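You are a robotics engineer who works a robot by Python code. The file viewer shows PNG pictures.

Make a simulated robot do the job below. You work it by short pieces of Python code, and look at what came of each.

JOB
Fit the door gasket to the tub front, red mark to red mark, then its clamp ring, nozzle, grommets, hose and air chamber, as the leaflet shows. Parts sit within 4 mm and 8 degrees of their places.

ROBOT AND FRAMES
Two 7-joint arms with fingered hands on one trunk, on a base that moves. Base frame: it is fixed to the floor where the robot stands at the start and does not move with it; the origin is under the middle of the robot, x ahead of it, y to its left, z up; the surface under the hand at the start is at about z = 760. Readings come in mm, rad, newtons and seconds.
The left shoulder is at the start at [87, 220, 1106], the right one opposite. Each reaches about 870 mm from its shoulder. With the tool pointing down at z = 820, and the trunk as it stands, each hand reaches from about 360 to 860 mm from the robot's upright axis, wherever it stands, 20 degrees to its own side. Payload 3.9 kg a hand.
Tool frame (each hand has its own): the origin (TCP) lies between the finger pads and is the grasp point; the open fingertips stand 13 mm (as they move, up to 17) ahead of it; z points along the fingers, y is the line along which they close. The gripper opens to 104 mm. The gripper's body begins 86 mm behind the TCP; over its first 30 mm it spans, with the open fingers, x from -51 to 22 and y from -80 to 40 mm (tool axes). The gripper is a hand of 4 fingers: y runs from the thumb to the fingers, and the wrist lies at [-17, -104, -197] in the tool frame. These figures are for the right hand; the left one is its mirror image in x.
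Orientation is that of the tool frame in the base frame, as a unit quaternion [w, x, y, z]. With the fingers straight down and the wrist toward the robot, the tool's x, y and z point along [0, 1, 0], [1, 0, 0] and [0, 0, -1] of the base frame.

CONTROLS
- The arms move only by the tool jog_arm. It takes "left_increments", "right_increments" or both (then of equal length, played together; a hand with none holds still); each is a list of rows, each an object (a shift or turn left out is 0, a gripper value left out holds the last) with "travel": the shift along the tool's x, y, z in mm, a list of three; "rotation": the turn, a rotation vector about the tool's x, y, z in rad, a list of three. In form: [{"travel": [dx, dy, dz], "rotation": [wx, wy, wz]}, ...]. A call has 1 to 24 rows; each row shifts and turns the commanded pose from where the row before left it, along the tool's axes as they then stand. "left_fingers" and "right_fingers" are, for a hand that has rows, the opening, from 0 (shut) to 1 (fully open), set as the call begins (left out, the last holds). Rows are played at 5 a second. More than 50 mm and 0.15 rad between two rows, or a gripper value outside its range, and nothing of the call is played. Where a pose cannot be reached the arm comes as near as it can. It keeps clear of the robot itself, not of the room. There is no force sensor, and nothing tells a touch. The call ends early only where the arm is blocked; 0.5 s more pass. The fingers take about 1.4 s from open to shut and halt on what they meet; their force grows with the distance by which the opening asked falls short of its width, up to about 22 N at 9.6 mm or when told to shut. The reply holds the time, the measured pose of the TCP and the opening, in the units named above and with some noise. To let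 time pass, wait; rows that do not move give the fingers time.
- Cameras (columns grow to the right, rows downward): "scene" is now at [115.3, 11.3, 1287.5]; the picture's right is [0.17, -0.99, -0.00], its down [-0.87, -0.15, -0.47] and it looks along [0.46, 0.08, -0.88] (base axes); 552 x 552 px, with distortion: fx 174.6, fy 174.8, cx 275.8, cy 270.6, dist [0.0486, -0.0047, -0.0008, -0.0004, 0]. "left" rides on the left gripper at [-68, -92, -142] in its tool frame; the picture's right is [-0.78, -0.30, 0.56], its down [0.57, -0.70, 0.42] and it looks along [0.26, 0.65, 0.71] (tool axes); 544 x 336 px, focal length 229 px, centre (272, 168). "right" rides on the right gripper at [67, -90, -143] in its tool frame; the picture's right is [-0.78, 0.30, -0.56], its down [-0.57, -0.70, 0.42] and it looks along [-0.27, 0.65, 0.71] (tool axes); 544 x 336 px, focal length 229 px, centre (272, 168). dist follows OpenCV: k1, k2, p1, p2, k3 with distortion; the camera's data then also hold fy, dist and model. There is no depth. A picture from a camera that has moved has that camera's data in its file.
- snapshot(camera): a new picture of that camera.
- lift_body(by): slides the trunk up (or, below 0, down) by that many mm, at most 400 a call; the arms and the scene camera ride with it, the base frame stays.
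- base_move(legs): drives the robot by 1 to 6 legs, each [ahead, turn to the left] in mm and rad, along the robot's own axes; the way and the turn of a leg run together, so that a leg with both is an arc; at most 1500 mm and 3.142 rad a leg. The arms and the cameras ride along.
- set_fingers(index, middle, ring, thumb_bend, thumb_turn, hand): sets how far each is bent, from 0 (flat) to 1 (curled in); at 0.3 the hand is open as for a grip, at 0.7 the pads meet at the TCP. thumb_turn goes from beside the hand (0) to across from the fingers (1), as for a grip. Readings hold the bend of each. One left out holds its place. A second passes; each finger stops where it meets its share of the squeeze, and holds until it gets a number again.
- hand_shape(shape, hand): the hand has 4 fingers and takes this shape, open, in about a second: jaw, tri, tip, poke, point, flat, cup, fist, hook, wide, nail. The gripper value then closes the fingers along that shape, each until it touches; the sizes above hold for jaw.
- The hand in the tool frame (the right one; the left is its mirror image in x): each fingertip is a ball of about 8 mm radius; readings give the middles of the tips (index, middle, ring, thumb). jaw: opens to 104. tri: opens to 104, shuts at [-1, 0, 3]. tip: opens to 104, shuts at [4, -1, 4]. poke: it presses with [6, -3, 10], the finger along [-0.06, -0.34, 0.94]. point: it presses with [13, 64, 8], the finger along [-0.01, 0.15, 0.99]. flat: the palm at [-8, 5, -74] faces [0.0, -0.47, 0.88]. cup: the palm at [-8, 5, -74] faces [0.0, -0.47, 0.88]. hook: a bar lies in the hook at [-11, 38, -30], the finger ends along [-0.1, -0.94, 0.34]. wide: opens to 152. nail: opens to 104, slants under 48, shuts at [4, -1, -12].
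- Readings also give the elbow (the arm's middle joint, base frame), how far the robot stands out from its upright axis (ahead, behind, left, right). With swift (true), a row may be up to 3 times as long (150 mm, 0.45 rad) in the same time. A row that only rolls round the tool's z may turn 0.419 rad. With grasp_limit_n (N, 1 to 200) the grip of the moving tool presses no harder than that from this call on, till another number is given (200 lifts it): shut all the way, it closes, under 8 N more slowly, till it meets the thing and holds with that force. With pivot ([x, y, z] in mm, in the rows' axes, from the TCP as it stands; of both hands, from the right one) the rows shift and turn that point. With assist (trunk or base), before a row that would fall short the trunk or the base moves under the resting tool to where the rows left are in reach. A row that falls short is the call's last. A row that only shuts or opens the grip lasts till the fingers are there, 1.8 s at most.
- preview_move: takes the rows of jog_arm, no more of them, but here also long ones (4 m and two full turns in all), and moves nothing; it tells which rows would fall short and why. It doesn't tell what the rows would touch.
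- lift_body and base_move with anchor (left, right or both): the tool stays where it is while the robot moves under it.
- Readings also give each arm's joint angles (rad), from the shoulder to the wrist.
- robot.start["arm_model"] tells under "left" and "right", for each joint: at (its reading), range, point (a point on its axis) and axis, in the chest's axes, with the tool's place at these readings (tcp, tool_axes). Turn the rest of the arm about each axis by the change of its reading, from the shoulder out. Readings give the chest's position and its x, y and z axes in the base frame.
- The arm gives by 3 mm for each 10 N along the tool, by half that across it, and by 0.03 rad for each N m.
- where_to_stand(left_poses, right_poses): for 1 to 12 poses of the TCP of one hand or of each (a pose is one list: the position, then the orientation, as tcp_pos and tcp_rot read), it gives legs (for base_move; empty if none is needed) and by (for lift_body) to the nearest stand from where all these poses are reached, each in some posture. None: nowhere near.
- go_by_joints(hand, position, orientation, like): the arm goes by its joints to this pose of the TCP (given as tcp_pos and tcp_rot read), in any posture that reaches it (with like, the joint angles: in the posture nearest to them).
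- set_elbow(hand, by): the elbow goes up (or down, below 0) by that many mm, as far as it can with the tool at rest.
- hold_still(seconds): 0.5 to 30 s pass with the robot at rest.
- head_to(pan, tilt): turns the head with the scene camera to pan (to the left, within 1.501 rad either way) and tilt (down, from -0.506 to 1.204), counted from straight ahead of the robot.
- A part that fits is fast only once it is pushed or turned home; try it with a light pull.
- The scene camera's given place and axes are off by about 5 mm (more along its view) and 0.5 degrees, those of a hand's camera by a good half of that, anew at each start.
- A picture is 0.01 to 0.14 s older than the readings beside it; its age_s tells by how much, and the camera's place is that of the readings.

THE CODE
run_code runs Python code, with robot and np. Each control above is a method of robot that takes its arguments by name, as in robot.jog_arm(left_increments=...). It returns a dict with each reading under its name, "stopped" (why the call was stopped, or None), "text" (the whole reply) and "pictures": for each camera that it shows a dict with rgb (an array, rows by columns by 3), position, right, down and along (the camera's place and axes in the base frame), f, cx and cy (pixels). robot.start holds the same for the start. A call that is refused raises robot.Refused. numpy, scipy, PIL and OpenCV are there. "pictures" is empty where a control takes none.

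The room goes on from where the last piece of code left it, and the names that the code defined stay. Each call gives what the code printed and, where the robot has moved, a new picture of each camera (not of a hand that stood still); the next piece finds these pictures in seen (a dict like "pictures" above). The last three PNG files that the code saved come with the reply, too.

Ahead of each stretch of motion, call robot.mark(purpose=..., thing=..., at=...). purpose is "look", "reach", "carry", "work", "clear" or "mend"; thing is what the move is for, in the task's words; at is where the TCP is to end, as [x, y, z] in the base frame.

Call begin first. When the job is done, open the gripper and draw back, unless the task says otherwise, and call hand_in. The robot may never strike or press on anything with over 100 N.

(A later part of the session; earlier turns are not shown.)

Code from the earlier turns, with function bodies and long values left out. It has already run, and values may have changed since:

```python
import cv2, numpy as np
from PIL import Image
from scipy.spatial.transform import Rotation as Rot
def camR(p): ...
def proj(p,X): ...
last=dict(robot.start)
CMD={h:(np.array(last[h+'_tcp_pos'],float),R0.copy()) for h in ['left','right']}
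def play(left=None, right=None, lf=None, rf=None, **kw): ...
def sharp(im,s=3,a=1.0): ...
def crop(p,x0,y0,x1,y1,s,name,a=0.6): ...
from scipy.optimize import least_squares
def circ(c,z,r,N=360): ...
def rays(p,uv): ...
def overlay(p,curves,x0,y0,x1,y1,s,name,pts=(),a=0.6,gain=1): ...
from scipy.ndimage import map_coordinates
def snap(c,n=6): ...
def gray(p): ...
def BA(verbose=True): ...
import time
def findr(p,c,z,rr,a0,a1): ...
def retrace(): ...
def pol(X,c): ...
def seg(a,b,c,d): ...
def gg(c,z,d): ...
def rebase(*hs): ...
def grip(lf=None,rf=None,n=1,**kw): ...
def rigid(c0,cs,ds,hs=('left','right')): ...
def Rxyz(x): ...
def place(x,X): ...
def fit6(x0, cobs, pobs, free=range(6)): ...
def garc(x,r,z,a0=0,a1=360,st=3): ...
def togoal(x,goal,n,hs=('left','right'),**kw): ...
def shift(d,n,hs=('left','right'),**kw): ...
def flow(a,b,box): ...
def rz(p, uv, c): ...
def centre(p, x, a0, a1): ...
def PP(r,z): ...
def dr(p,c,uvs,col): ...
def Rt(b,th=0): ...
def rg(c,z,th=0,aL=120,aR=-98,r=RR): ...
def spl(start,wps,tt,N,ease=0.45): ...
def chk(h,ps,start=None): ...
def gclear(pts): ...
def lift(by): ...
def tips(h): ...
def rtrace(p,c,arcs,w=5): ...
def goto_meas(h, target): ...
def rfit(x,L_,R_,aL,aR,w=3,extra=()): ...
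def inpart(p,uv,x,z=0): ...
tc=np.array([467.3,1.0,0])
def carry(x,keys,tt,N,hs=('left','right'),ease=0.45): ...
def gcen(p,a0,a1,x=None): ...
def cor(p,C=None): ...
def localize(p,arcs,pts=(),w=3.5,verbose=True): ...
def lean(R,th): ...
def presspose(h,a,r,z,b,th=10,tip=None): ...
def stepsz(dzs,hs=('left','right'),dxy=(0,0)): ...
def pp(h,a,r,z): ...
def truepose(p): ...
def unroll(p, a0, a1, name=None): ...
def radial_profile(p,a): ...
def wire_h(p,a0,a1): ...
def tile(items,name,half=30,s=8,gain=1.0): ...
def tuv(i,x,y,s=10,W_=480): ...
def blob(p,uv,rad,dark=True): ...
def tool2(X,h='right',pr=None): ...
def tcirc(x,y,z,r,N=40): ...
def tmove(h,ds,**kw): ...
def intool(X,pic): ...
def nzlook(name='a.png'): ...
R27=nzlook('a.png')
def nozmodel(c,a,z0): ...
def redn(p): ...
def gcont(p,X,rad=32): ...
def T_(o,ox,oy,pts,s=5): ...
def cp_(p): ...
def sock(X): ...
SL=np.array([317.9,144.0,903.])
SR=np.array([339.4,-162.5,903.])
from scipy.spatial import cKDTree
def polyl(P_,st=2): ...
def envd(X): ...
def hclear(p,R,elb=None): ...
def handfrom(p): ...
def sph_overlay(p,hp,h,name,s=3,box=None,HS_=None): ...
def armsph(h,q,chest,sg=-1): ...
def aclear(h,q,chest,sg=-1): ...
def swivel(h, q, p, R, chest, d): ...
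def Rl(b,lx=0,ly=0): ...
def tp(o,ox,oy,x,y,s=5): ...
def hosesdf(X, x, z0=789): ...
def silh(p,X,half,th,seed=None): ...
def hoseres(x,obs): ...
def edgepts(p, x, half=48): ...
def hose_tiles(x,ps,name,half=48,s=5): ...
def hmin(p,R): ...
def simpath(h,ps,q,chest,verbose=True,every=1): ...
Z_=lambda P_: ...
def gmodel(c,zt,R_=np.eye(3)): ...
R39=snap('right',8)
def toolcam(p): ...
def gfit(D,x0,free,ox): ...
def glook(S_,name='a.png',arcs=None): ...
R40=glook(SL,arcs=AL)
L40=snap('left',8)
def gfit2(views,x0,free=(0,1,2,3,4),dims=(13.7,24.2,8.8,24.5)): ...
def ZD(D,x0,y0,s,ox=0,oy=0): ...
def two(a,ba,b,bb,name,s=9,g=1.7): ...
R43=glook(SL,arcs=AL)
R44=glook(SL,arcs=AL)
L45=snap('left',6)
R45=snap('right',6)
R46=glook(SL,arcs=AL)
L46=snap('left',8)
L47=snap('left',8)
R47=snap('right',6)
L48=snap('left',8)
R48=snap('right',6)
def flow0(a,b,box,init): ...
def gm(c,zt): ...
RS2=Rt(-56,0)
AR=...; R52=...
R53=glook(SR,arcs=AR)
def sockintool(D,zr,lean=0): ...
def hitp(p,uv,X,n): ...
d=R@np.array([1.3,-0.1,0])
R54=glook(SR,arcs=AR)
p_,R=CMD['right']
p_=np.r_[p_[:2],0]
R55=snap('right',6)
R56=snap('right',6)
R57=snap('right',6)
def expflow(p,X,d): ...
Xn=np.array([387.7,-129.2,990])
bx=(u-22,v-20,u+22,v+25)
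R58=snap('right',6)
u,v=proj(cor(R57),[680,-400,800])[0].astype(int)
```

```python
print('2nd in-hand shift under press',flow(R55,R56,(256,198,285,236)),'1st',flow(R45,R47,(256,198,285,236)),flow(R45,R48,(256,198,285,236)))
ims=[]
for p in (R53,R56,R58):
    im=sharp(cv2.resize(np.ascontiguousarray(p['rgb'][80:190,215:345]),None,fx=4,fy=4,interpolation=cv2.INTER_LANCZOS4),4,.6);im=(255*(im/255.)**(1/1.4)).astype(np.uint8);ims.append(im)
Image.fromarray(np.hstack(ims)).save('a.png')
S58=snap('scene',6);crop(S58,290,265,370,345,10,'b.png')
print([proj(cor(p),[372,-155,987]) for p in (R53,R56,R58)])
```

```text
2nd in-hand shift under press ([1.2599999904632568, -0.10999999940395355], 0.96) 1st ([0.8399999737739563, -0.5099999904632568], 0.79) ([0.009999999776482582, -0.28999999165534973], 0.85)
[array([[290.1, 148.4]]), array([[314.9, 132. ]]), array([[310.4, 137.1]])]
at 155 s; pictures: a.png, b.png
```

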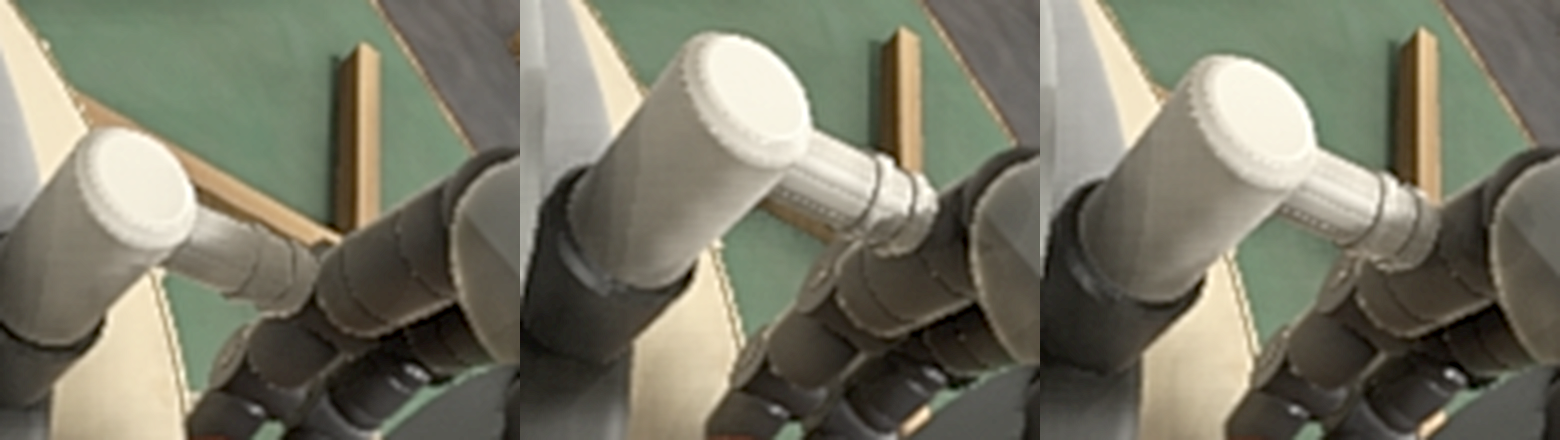

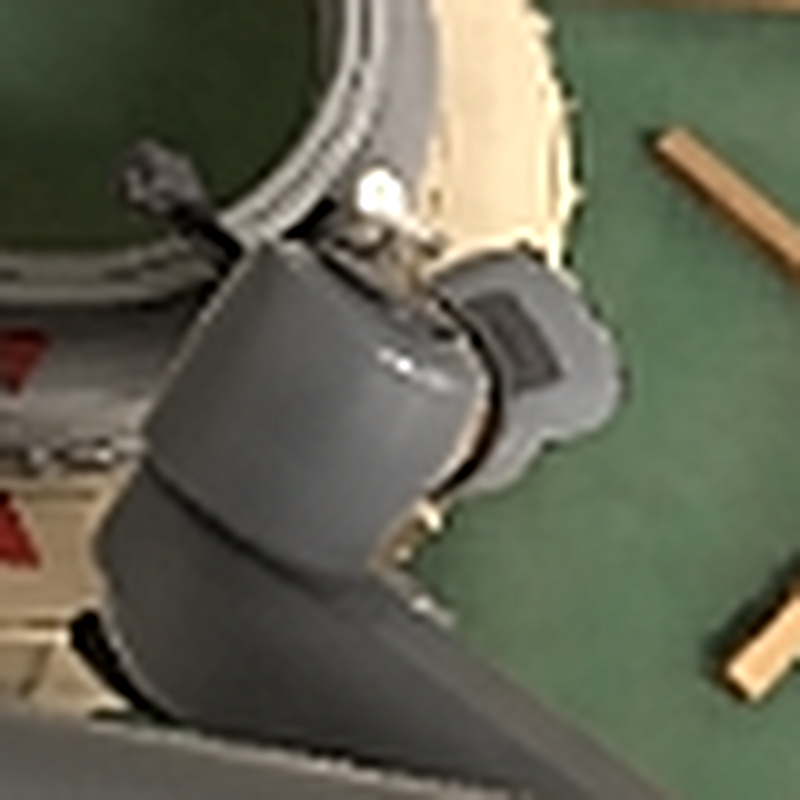

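```python
robot.mark(purpose='work',thing='press the grommet home',at=[float(SR[0]),float(SR[1]),909])
play(right=[(p_+[0,0,z],R) for z in (907,903,899.5,896,896,896)],rf=0,grasp_limit_n=22)
R59=snap('right',6);print(last['right_fingertips'])
print('hand',flow0(R55,R59,bx,expflow(R55,Xn,[0,0,-3])),'in hand',flow(R55,R59,(256,198,285,236)),'socket',flow0(R55,R59,(228,222,243,252),(1,0)))
two(R56,(212,180),R59,(212,180),'b.png')
```

```text
right [ 342.6 -162.9  908.3] err [-2.7  0.4 12.3] rot err deg [ 0.2 -0.5  0.1] w 35.5 q [-0.1, 0.55, -1.02, 2.0, -0.4, -1.75, 2.01] elb [53.7, -352.3, 1135.2]
[[9.3, 25.3, 4.0], [-10.3, 23.7, 4.5], [-29.7, -4.4, -63.3], [-0.3, -30.7, 2.7]]
hand (array([ 3.2, -3.3]), 0.98) in hand ([2.140000104904175, -0.5099999904632568], 0.95) socket (array([2.2, 0.5], dtype=float32), 0.88)
at 156 s; pictures: scene, right, b.png
```

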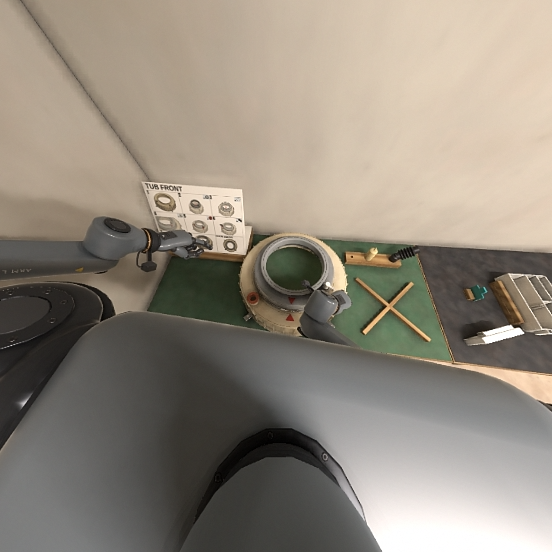

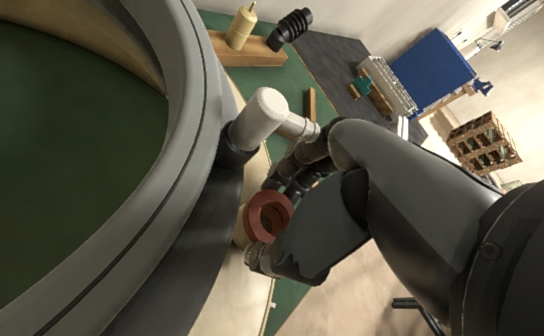

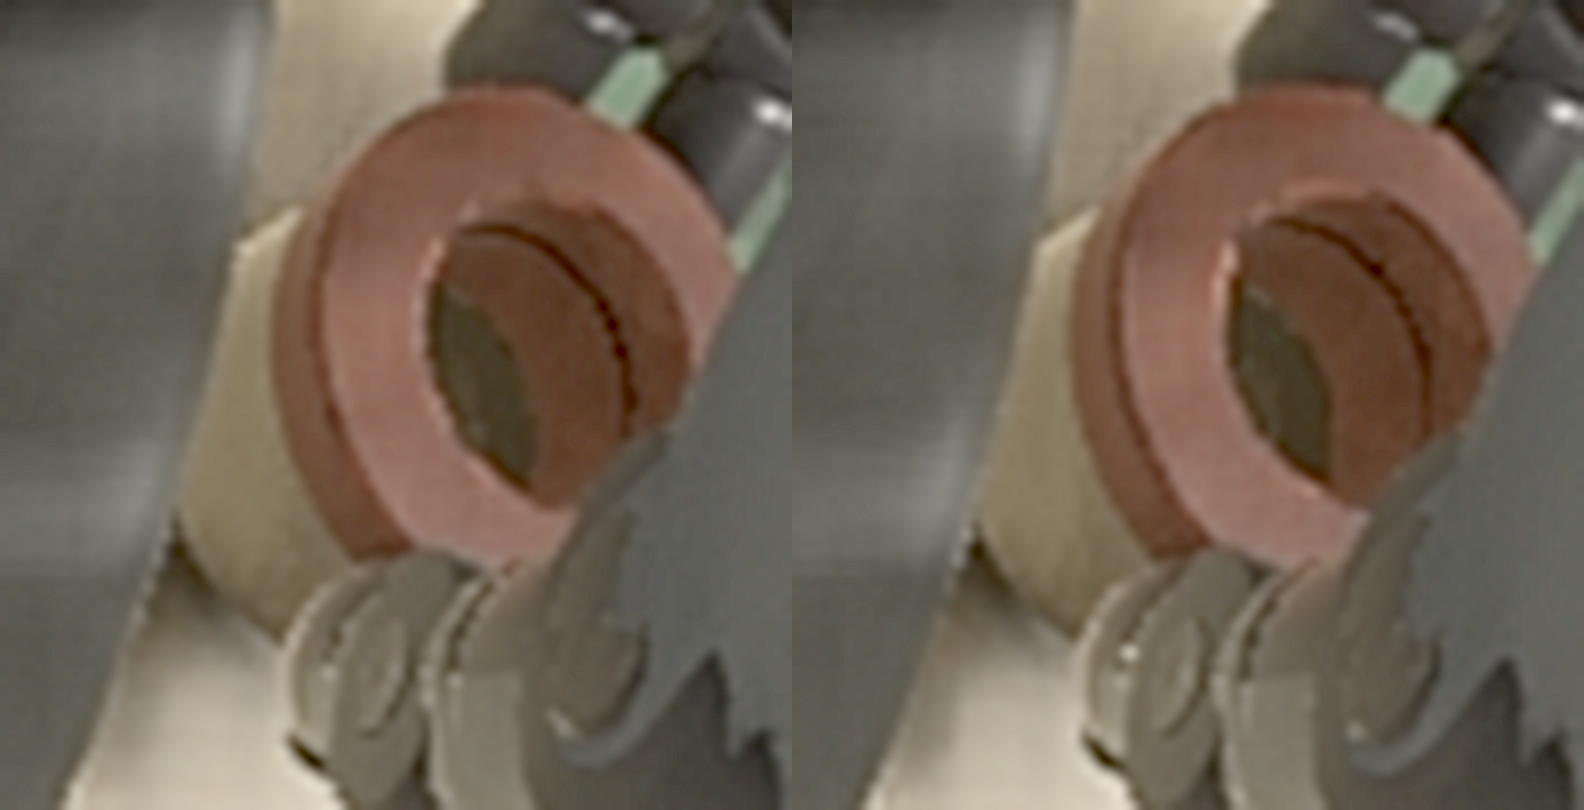

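```python
robot.mark(purpose='work',thing='light test pull on the grommet',at=[float(SR[0]),float(SR[1]),911])
play(right=[(p_+[0,0,z],R) for z in (900,904,907.5,909.3,909.3)])
R60=snap('right',6)
play(right=[(p_+[0,0,z],R) for z in (911.4,911.4)])
R61=snap('right',6);print(last['right_fingertips'])
for a,b in ((R55,R60),(R60,R61),(R58,R61)): print('hand',flow0(a,b,bx,(0,0)),'in hand',flow(a,b,(256,198,285,236)),'socket',flow0(a,b,(228,222,243,252),(0,0)))
two(R58,(212,180),R61,(212,180),'b.png')
```

```text
right [ 341.9 -164.2  910.5] err [-3.4 -0.9  1.2] rot err deg [0.  0.  0.3] w 34.4 q [-0.11, 0.55, -1.02, 2.01, -0.39, -1.77, 2.0] elb [52.4, -351.2, 1133.2]
right [ 342.8 -163.7  912.9] err [-2.5 -0.4  1.5] rot err deg [-0.1  0.1  0.1] w 34.2 q [-0.11, 0.55, -1.02, 2.02, -0.39, -1.77, 1.99] elb [52.4, -351.2, 1133.2]
[[9.3, 25.3, 4.0], [-10.3, 23.7, 4.5], [-29.7, -4.4, -63.3], [-0.3, -30.7, 2.7]]
hand (array([ 1.4, -0.3]), 0.99) in hand ([0.33000001311302185, -0.12999999523162842], 0.97) socket (array([0.3, 0.4], dtype=float32), 0.95)
hand (array([-2.1,  2.5]), 0.96) in hand ([0.38999998569488525, 0.12999999523162842], 0.97) socket (array([-0.7, -0. ], dtype=float32), 0.98)
hand (array([ 0.9, -1. ]), 0.99) in hand ([0.6200000047683716, -0.4099999964237213], 0.96) socket (array([0.7, 0.1], dtype=float32), 0.97)
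at 158 s; pictures: scene, right, b.png
```

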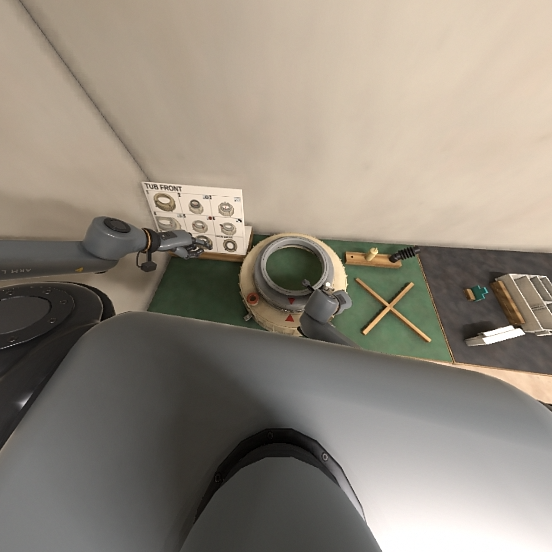

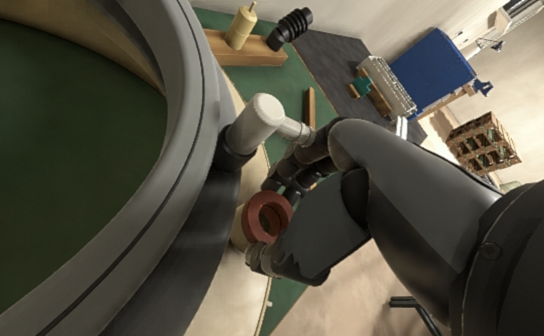

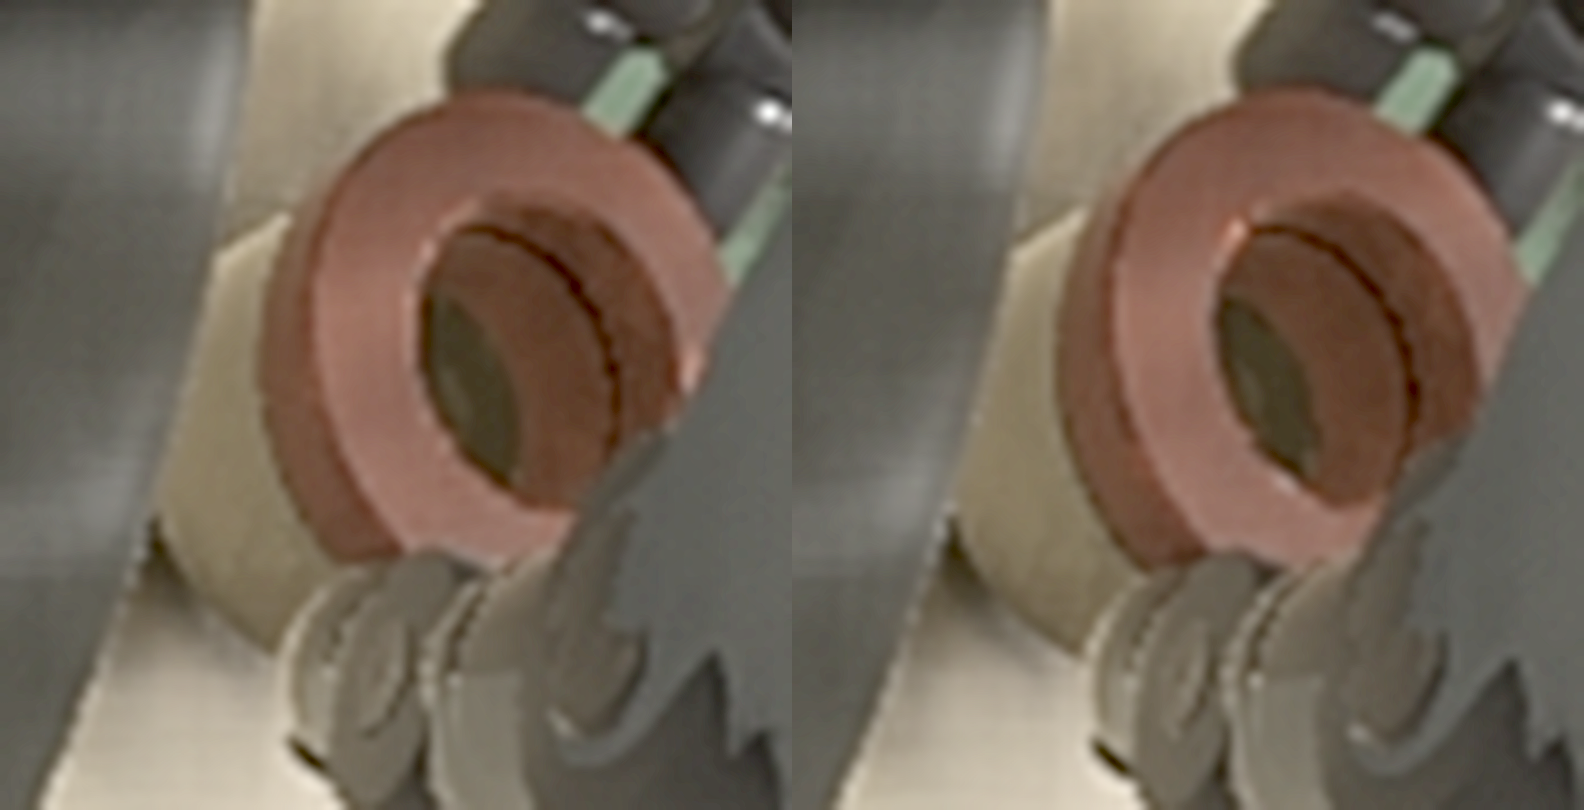

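```python
OUTP=polyl([[117,974],[126,977],[136,973],[137,962],[150,952],[162,943],[164.5,935],[164.5,892],[175,887],[176,881],[236,881],[237,770]],1.5)
def depthpts(p,step=2):
    q=cor(p);us,vs=np.meshgrid(np.arange(6,538,step),np.arange(6,330,step));uv=np.c_[us.ravel(),vs.ravel()].astype(float);d=rays(q,uv);o=q['position']
    t=np.full(len(d),40.);tree=cKDTree(np.vstack([OUTP,polyl([[117,974],[119,935],[146,925],[146,874]],1.5)]));done=np.zeros(len(d),bool)
    for i in range(45):
        X=o+d*t[:,None];s=np.minimum(tree.query(np.c_[np.linalg.norm(X[:,:2]-tc[:2],axis=1),X[:,2]])[0],X[:,2]-760);done|=s<1.2;t=np.where(done,t,np.minimum(t+s*0.9,3000))
    X=o+d*t[:,None];ok=done&(X[:,0]>235)&(X[:,0]<770)&(X[:,1]>-590)&(X[:,1]<600)&~((X[:,0]>520)&(X[:,1]>240))
    m=np.zeros((336,544),np.uint8);poly=np.array([(236,283),(238,200),(255,165),(325,108),(370,110),(490,180),(544,170),(544,336),(410,336),(365,262),(320,292)])
    if p['cam']=='left': poly=poly*[-1,1]+[544,0]
    cv2.fillPoly(m,[poly.astype(np.int32)],1);ok&=m[uv[:,1].astype(int),uv[:,0].astype(int)]==0
    return uv[ok],X[ok]
def hp_(p,s):
    g=np.log(gray(p).astype(np.float32)+8);return cv2.GaussianBlur(g,(0,0),s)-cv2.GaussianBlur(g,(0,0),s*3)
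def relpose(A,B,d0=(0,0,0),excl=()):
    if 'dp' not in A: A['dp']=depthpts(A)
    uv,X=A['dp'];q=cor(A);P_,R=handfrom(A);P_=truepose(A)(P_)[0];x=np.r_[d0,0,0,0].astype(float)
    for c,r_ in excl: k=np.linalg.norm(uv-proj(q,c)[0],axis=1)>r_;uv,X=uv[k],X[k]
    for s in (2.5,1.0):
        a,b=hp_(A,s),hp_(B,s);gy,gx=np.gradient(a);ii=uv[:,1].astype(int),uv[:,0].astype(int);gm_=np.hypot(gx,gy)[ii];k=gm_>np.percentile(gm_,70);va=a[ii][k];Xk=X[k]
        def f(x):
            Y=(Xk-P_-x[:3])@Rot.from_rotvec(np.radians(x[3:])).as_matrix()+P_;Xc=(Y-q['position'])@camR(q);w=Xc[:,:2]/Xc[:,2:]*q['f']+[q['cx'],q['cy']]
            return map_coordinates(b,[w[:,1],w[:,0]],order=1,mode='nearest')-va
        x=least_squares(f,x,loss='cauchy',f_scale=0.02,diff_step=None,x_scale=[1,1,1,.3,.3,.3],max_nfev=30).x
    return np.round(x,2)
t0=time.time()
ex=[(np.array([387.7,-129.2,985]),45),(np.array([669,-374,830]),40),(np.array([690,-520,830]),40)]
for nm,p,c in (('54',R54,918.5),('56',R56,900.3),('57',R57,909.3),('58',R58,911.4),('59',R59,896),('60',R60,909.3),('61',R61,911.4)):
    print(nm,'cmd dz',round(c-909.3,1),relpose(R55,p,(0,0,max(c-909.3,-2)),ex).tolist())
for nm,p,c in (('43',R43,(319.7,145.4,926.2)),('44',R44,(320.8,146.5,920.2)),('46',R46,(320.6,146.3,904.2)),('47',R47,(320.6,146.3,901.2)),('48',R48,(320.6,146.3,910.2))):
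    d=np.array(c)-[320.6,146.3,910.2];print(nm,'cmd d',d,relpose(R45,p,(d[0],d[1],max(d[2],-3))).tolist())
print(time.time()-t0)
```

```text
54 cmd dz 9.2 [-0.46, -0.46, 9.16, -0.03, -0.07, -0.07]
56 cmd dz -9.0 [0.69, -0.22, -1.99, -0.06, -0.43, -0.01]
57 cmd dz 0.0 [0.27, 0.17, -0.17, 0.08, -0.02, -0.09]
58 cmd dz 2.1 [0.23, 0.26, 1.68, 0.07, -0.03, -0.06]
59 cmd dz -13.3 [0.92, -0.14, -3.13, -0.02, -0.66, -0.04]
60 cmd dz 0.0 [0.48, -0.19, -0.92, -0.02, -0.07, 0.03]
61 cmd dz 2.1 [0.39, 0.13, 0.91, 0.06, -0.04, -0.0]
43 cmd d [-0.9 -0.9 16. ] [-0.05, -0.78, 14.09, -0.04, -0.05, -0.03]
44 cmd d [ 0.2  0.2 10. ] [1.28, 0.49, 9.41, -0.01, -0.06, -0.06]
46 cmd d [ 0.  0. -6.] [0.21, 0.31, -3.27, -0.03, 0.01, 0.05]
47 cmd d [ 0.  0. -9.] [0.2, 0.41, -3.7, 0.02, -0.05, 0.07]
48 cmd d [0. 0. 0.] [0.36, 0.06, -2.02, -0.21, 0.09, 0.01]
5.031268358230591
at 158 s; pictures: none, as the robot has not moved
```

```python
import linecache
ks=list(linecache.cache.keys()); mine=[k for k in ks if not k.endswith('.py') or 'piece' in k or 'cell' in k]
cm=dict(R26=0,R27=-10.5,R28=-2,R29=-15.5,R30=-4.2,R31=-1.7,R32=-13.7,R33=-5.5)
for k,c in cm.items():
    if k!='R27': print(k,'cmd',c,relpose(R27,globals()[k],(0,0,max(c+8.5,0))).tolist(),flow(R27,globals()[k],(262,200,290,220)))
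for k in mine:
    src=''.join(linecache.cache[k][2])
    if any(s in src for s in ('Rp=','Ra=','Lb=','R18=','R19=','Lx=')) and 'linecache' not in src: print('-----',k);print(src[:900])
```

```text
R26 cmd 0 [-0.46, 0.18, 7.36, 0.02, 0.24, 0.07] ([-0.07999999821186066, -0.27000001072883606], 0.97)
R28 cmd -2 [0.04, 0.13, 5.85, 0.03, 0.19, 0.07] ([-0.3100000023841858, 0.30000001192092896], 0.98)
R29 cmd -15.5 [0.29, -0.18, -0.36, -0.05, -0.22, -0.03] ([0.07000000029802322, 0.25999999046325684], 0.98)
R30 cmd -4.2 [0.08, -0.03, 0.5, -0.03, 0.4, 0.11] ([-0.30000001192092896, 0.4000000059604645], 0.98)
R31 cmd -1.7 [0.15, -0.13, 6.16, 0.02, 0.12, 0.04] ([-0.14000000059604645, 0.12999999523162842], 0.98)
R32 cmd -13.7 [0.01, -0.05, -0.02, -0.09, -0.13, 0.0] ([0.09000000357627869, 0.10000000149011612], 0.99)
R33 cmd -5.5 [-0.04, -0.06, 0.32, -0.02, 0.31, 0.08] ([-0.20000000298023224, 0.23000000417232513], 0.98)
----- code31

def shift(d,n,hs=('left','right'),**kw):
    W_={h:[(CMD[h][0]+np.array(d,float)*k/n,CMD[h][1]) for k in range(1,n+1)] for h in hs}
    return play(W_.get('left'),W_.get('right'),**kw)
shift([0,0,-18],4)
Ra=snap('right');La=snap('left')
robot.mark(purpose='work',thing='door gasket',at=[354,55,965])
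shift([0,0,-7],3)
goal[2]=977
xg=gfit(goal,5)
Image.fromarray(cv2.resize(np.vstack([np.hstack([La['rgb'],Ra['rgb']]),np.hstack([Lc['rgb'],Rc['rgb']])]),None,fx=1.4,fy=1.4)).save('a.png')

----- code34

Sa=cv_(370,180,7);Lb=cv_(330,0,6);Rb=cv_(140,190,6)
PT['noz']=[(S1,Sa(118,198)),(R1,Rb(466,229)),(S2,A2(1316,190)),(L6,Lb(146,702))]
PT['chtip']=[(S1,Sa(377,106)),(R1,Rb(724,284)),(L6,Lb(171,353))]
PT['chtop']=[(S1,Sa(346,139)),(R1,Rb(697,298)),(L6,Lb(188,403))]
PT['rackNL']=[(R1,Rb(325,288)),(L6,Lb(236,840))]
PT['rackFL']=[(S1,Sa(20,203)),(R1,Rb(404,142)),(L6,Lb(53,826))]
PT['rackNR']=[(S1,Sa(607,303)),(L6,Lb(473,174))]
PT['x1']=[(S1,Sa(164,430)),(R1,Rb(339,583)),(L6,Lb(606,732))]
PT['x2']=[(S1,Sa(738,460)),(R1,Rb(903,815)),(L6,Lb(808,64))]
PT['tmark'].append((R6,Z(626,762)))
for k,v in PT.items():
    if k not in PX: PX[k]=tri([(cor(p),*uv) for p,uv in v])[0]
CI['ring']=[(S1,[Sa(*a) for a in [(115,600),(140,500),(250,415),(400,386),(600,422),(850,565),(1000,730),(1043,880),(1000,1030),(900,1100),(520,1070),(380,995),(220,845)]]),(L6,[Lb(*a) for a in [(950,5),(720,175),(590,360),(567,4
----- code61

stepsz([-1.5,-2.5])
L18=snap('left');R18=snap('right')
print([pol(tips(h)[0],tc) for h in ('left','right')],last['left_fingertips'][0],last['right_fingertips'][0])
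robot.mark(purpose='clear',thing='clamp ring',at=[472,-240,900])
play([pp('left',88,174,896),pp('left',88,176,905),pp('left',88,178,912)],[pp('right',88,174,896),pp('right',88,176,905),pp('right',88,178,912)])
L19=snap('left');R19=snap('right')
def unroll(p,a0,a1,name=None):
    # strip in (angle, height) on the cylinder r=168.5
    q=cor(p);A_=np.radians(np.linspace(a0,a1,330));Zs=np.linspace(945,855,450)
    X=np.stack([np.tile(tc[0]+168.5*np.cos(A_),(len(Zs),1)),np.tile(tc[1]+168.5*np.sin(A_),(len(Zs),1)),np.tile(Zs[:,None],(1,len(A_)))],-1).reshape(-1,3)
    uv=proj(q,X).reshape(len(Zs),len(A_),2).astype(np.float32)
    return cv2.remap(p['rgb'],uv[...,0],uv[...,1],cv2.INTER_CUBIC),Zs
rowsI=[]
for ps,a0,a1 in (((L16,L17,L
at 158 s; pictures: none, as the robot has not moved
```

```python
for nm,p,c in (('52',R52,(341.9,-161.5,936)),('53',R53,(344.3,-164.1,926))):
    d=np.array(c)-[345.3,-163.3,918.5];print(nm,'cmd d',d,relpose(R54,p,d,ex).tolist())
d=np.array([319.9,143,938])-[320.8,146.5,920.2];print('39',d,relpose(R44,R39,d).tolist())
for nm,p,c in (('40',R40,(319.6,144.5,920.5)),('43',R43,(319.7,145.4,926.2))):
    d=np.array(c)-[320.8,146.5,920.2];print(nm,d,relpose(R44,p,d).tolist())
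localize(R61,AR,w=4);localize(R59,AR,w=4)
for p in (R59,R61): P_,R=handfrom(p);print(truepose(p)(P_)[0])
L62=snap('left',8)
for k in ('position','right','down','along','fix'): L62[k]=L40[k]
overlay(cor(L62),gm(SL,911.8)+[circ(SL,881,22,50)],437,80,525,170,10,'b.png',gain=1.6)
overlay(cor(R59),gm(SR,911.8)+[circ(SR,881,22,50)],212,175,305,270,10,'a.png',gain=1.6)
```

```text
52 cmd d [-3.4  1.8 17.5] [-1.82, 3.2, 15.8, -0.17, 0.02, -0.1]
53 cmd d [-1.  -0.8  7.5] [-0.66, -0.49, 7.74, -0.07, 0.04, -0.04]
39 [-0.9 -3.5 17.8] [-2.82, -3.18, 17.44, -0.13, 0.01, 0.02]
40 [-1.2 -2.   0.3] [-1.7, -1.37, 3.04, 0.0, -0.02, 0.07]
43 [-1.1 -1.1  6. ] [-1.23, -1.17, 4.64, -0.08, 0.02, 0.0]
right fix [0.1, -0.4, 1.46, 0.03, -0.07, 0.23] med res px 0.06 [8, 28]
right fix [3.34, -0.67, 0.14, -0.56, -0.94, 0.07] med res px 0.08 [7, 28]
[ 341.7 -163.7  907.6]
[ 341.7 -165.   911.2]
at 158 s; pictures: b.png, a.png
```

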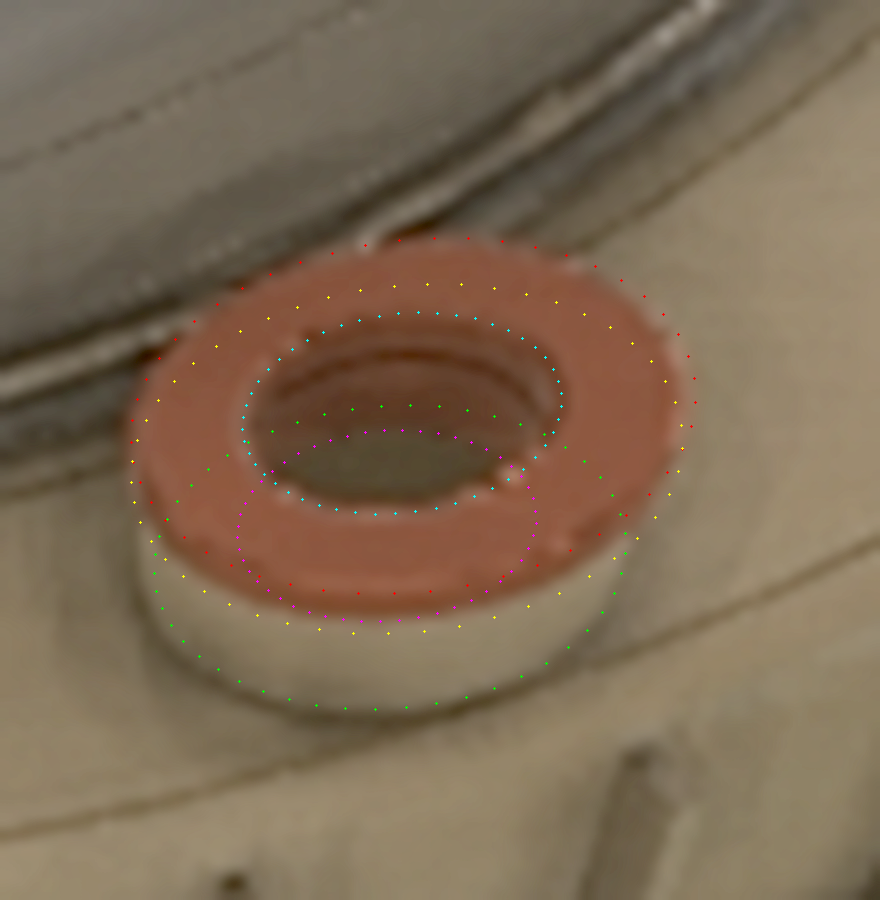

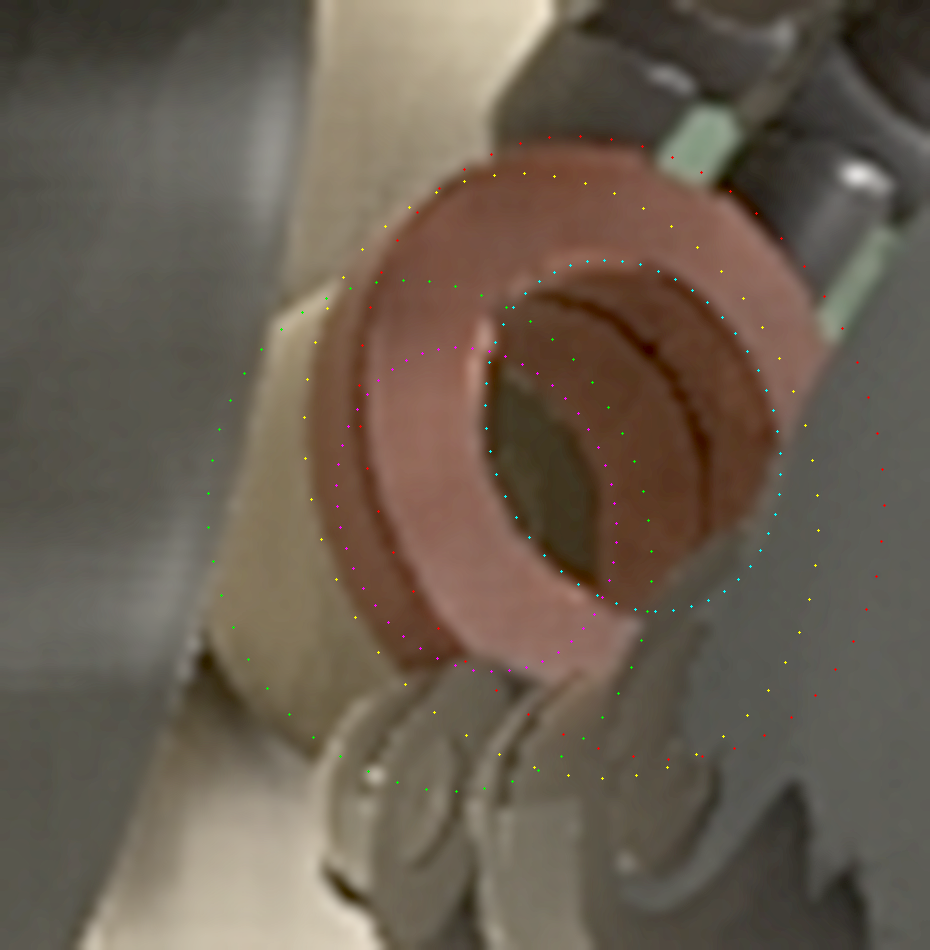

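```python
play(right=[(p_+[0,0,z],R_) for z,R_ in ((913.4,RS2),(915.4,RS2),(915.4,RS2))])
R62=snap('right',8);print(last['right_fingertips'])
print('cmd dz',915.4-909.3,relpose(R55,R62,(0,0,5),ex).tolist(),'vs 54: cmd',915.4-918.5,relpose(R54,R62,(0,0,-4),ex).tolist(),'in hand',flow(R61,R62,(256,198,285,236)))
two(R61,(212,180),R62,(212,180),'b.png')
```

```text
right [ 341.6 -164.3  917.9] err [-3.7 -1.   2.5] rot err deg [-0.1  0.1  0.1] w 34.6 q [-0.11, 0.55, -1.02, 2.03, -0.4, -1.78, 1.98] elb [50.8, -351.0, 1135.6]
[[9.3, 25.3, 4.0], [-10.3, 23.7, 4.5], [-29.7, -4.4, -63.3], [-0.3, -30.7, 2.7]]
cmd dz 6.100000000000023 [0.48, 0.02, 6.27, 0.0, -0.05, -0.04] vs 54: cmd -3.1000000000000227 [0.96, 0.48, -3.0, 0.07, -0.01, 0.02] in hand ([-0.20999999344348907, 0.019999999552965164], 0.9)
at 159 s; pictures: scene, right, b.png
```

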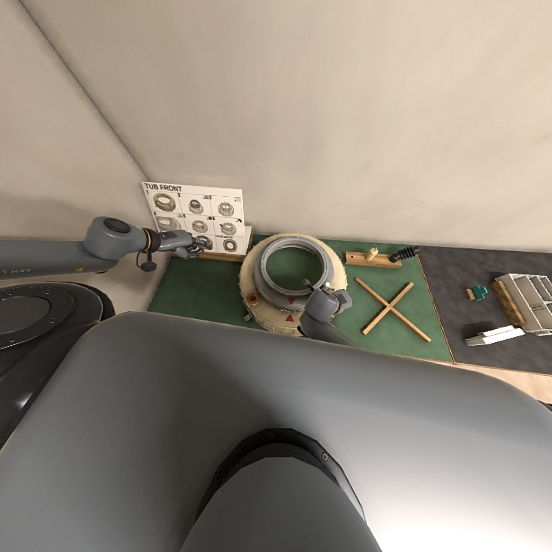

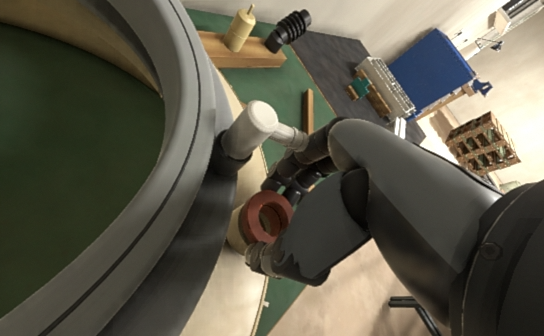

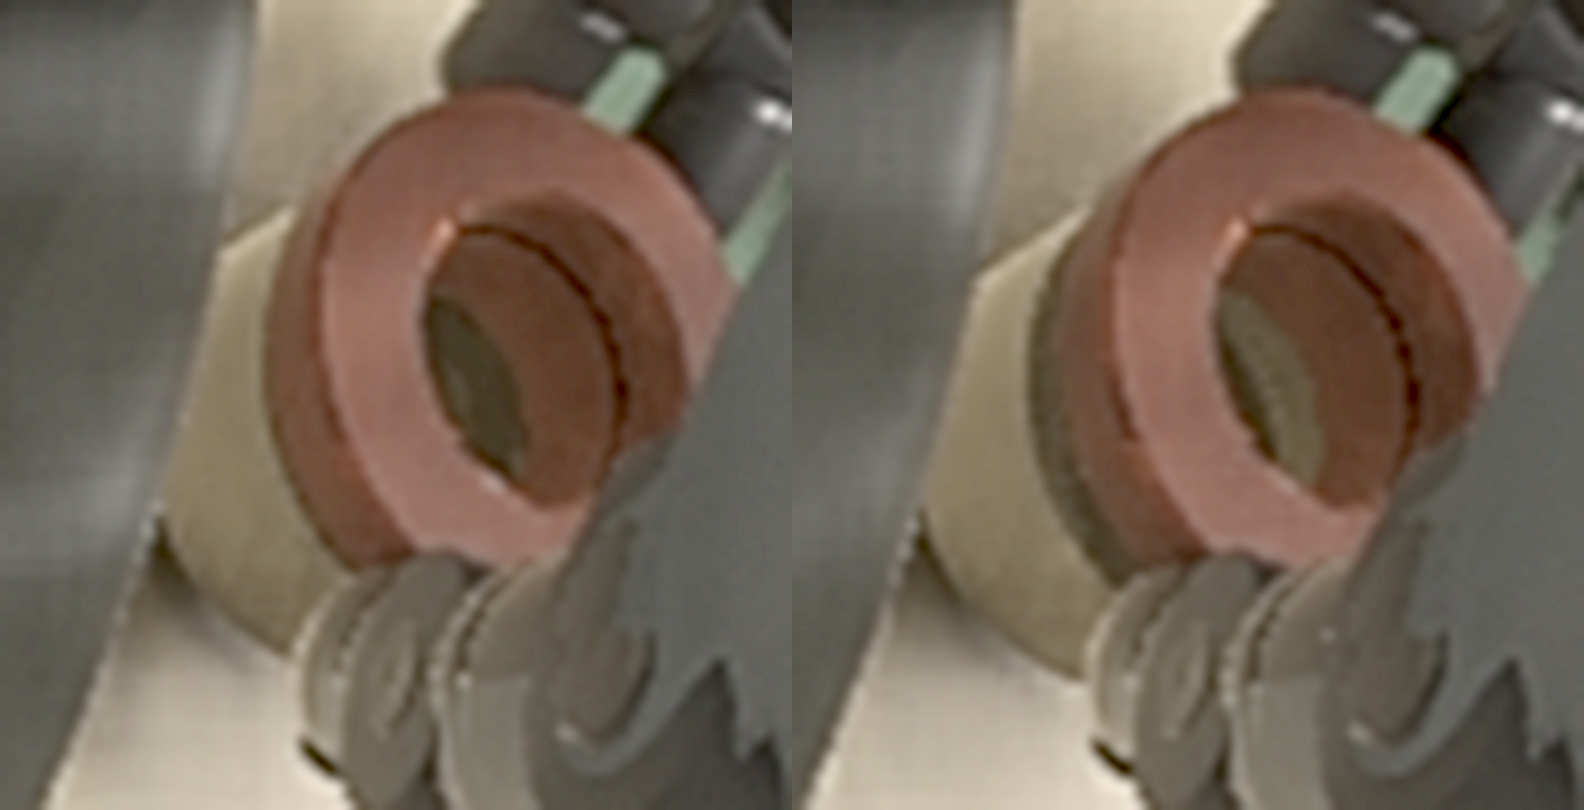

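```python
robot.mark(purpose='mend',thing='press the grommet home again',at=[float(SR[0]),float(SR[1]),909])
play(right=[(p_+[0,0,z],RS2) for z in (911.5,908,905.5,903.5,901.5,899,899)])
R63=snap('right',4)
play(right=[(p_+[0,0,z],RS2) for z in (903,906.5,907.8)])
grip(rf=0,n=4,grasp_limit_n=2)
R64=snap('right',6)
print(relpose(R55,R63,(0,0,-2),ex).tolist(),relpose(R55,R64,(0,0,-1),ex).tolist())
two(R63,(212,180),R64,(212,180),'b.png')
```

```text
right [ 343.1 -163.7  908.4] err [-2.2 -0.4  9.4] rot err deg [-0.1 -0.5  0.1] w 35.2 q [-0.11, 0.55, -1.02, 2.0, -0.4, -1.75, 2.0] elb [48.1, -348.5, 1131.3]
right [ 343.7 -164.3  910.1] err [-1.6 -1.   2.3] rot err deg [-0.1 -0.   0.1] w 34.5 q [-0.11, 0.55, -1.01, 2.01, -0.4, -1.76, 1.99] elb [48.1, -348.5, 1131.3]
right [ 343.5 -164.6  910.5] err [-1.8 -1.3  2.7] rot err deg [-0.1 -0.   0.1] w 37.7 q [-0.11, 0.55, -1.01, 2.01, -0.4, -1.76, 1.99] elb [48.1, -348.5, 1131.3]
[[8.6, 25.1, 3.4], [-11.3, 24.2, 3.8], [-30.0, -5.8, -61.1], [0.4, -33.3, 2.7]] [0.56, 0.57, 1.0, 0.52, 1.0]
[0.82, -0.49, -2.8, -0.04, -0.53, -0.01] [0.64, -0.53, -0.95, 0.03, -0.06, -0.04]
at 162 s; pictures: scene, right, b.png
```

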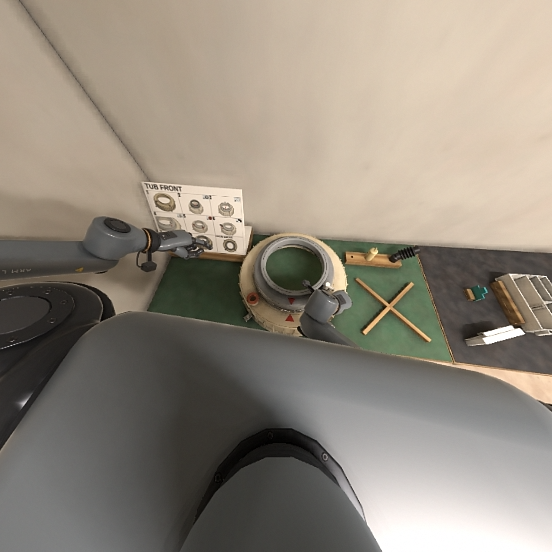

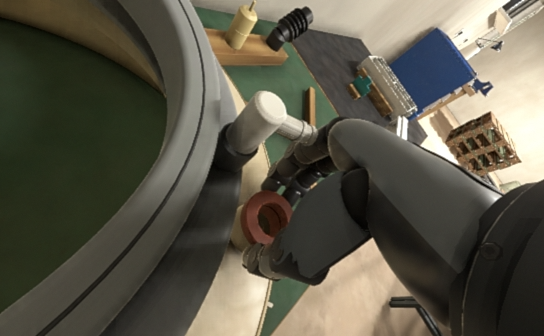

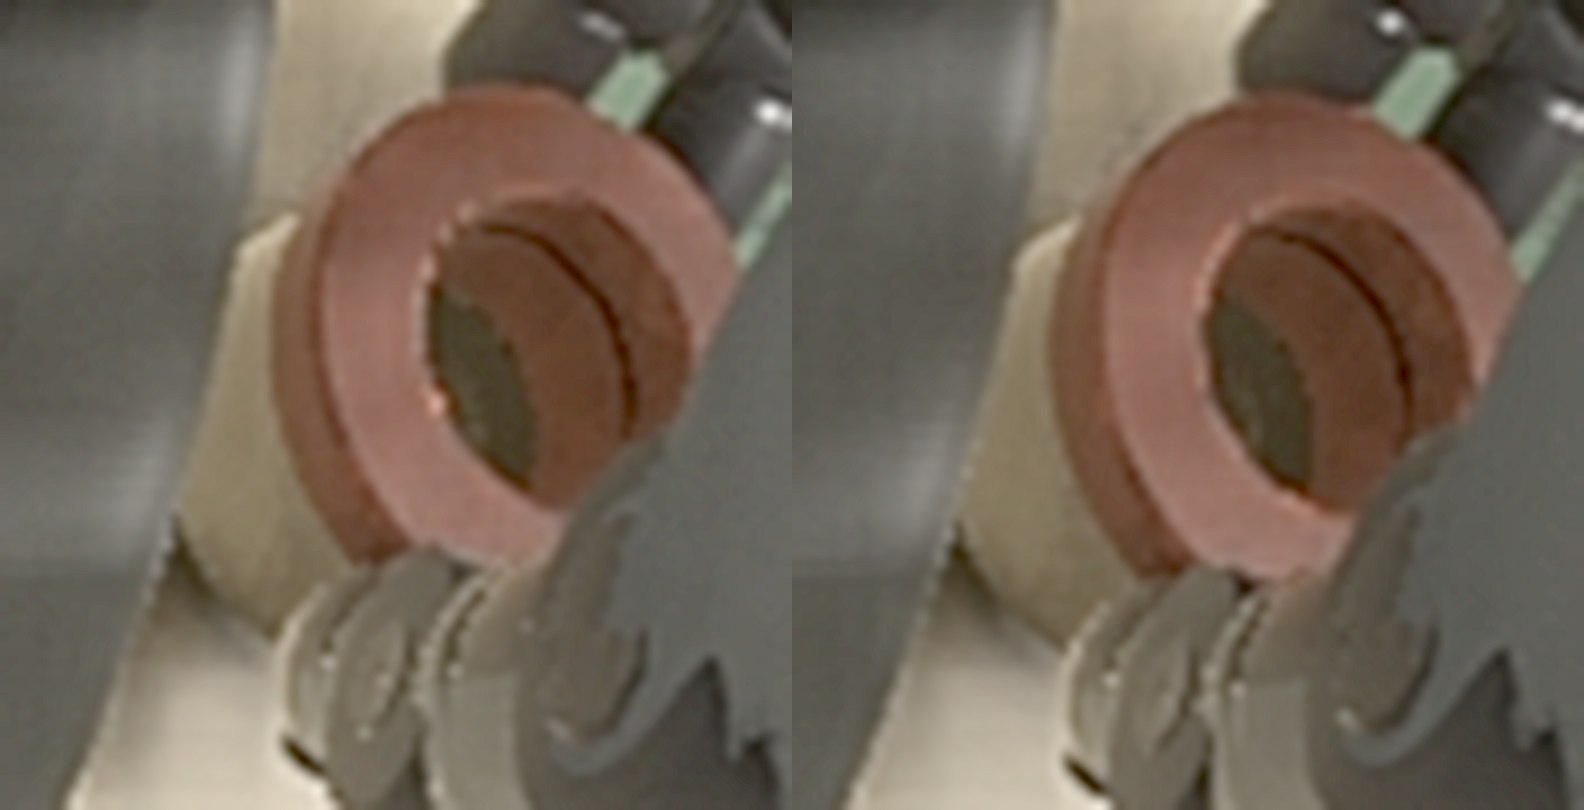

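```python
robot.mark(purpose='work',thing='light test pull on the grommet',at=[float(SR[0]),float(SR[1]),914])
play(right=[(p_+[0,0,z],RS2) for z in (909.3,911,913)])
R65=snap('right',6);print(last['right_fingertips'])
print(relpose(R55,R65,(0,0,3),ex).tolist(),'in hand',flow(R64,R65,(256,198,285,236)))
two(R64,(212,180),R65,(212,180),'b.png')
```

```text
right [ 343.8 -162.9  916.1] err [-1.5  0.4  3.1] rot err deg [-0.1 -0.   0.1] w 39.0 q [-0.12, 0.55, -1.01, 2.03, -0.4, -1.77, 1.98] elb [46.6, -352.5, 1133.8]
[[8.6, 25.1, 3.4], [-11.1, 24.7, 3.5], [-29.5, -6.3, -58.0], [-1.0, -32.5, 3.4]]
[0.47, 0.01, 4.23, 0.03, -0.04, -0.16] in hand ([-0.5199999809265137, 0.2199999988079071], 0.92)
at 163 s; pictures: scene, right, b.png
```

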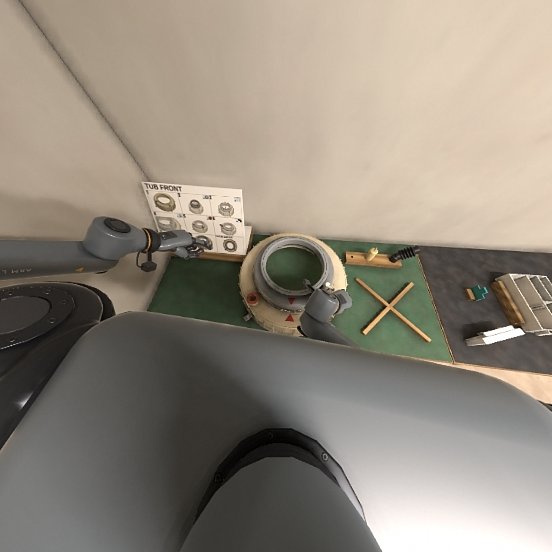

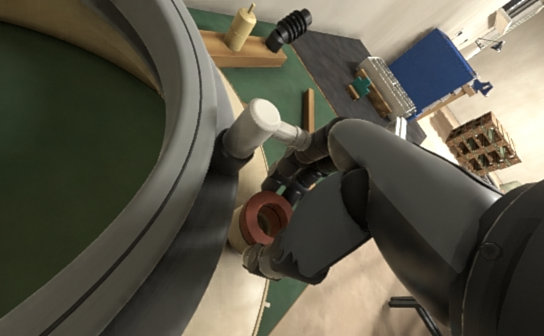

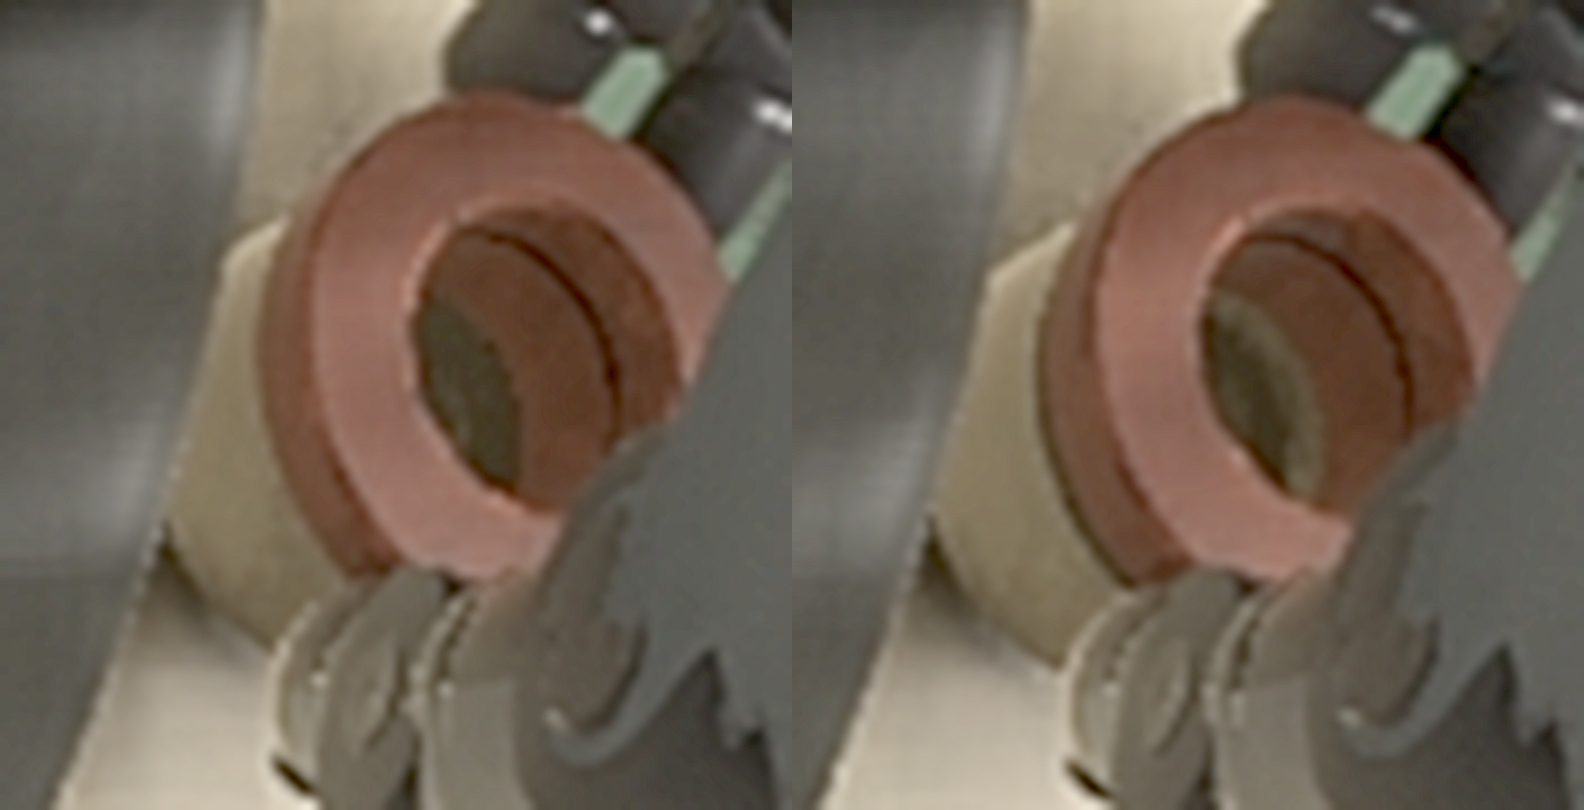

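```python
ims=[]
for p in (L45,L46,L47,L48,L62):
    s_,c_=flow0(L62,p,(440,155,535,215),(0,0));print(s_,c_)
    M=np.array([[1/12,0,462+s_[0]],[0,1/12,100+s_[1]]],np.float32)
    im=cv2.warpAffine(p['rgb'],M,(520,700),flags=cv2.INTER_LANCZOS4|cv2.WARP_INVERSE_MAP);im=(255*(sharp(im,10,.6)/255.)**(1/1.6)).astype(np.uint8)
    for y in (100,200,300,400,500,600): im[y,::6]=(0,255,255)
    ims.append(im[:,100:420] if False else im)
    g=p['rgb'].astype(float);f=g[...,0]/(g[...,1]+1)
    vs=np.arange(130,150,0.05);pr=np.mean([map_coordinates(f,[vs+s_[1],0*vs+u+s_[0]],order=1) for u in (476,478,480,482)],0);k=np.where(pr>(pr[60:120].mean()+pr[-40:].mean())/2)[0][-1];print('flange lower edge v',round(vs[k],2))
Image.fromarray(np.hstack([ims[0],ims[2],ims[4]])).save('a.png')
```

```text
[ 0.3 -0.2] 0.89
flange lower edge v 140.3
[-0.3 -0.1] 0.88
flange lower edge v 140.85
[-0.6  0.2] 0.88
flange lower edge v 141.05
[ 0.6 -0.3] 0.88
flange lower edge v 140.55
[-0. -0.] 1.0
flange lower edge v 140.85
at 163 s; pictures: a.png
```

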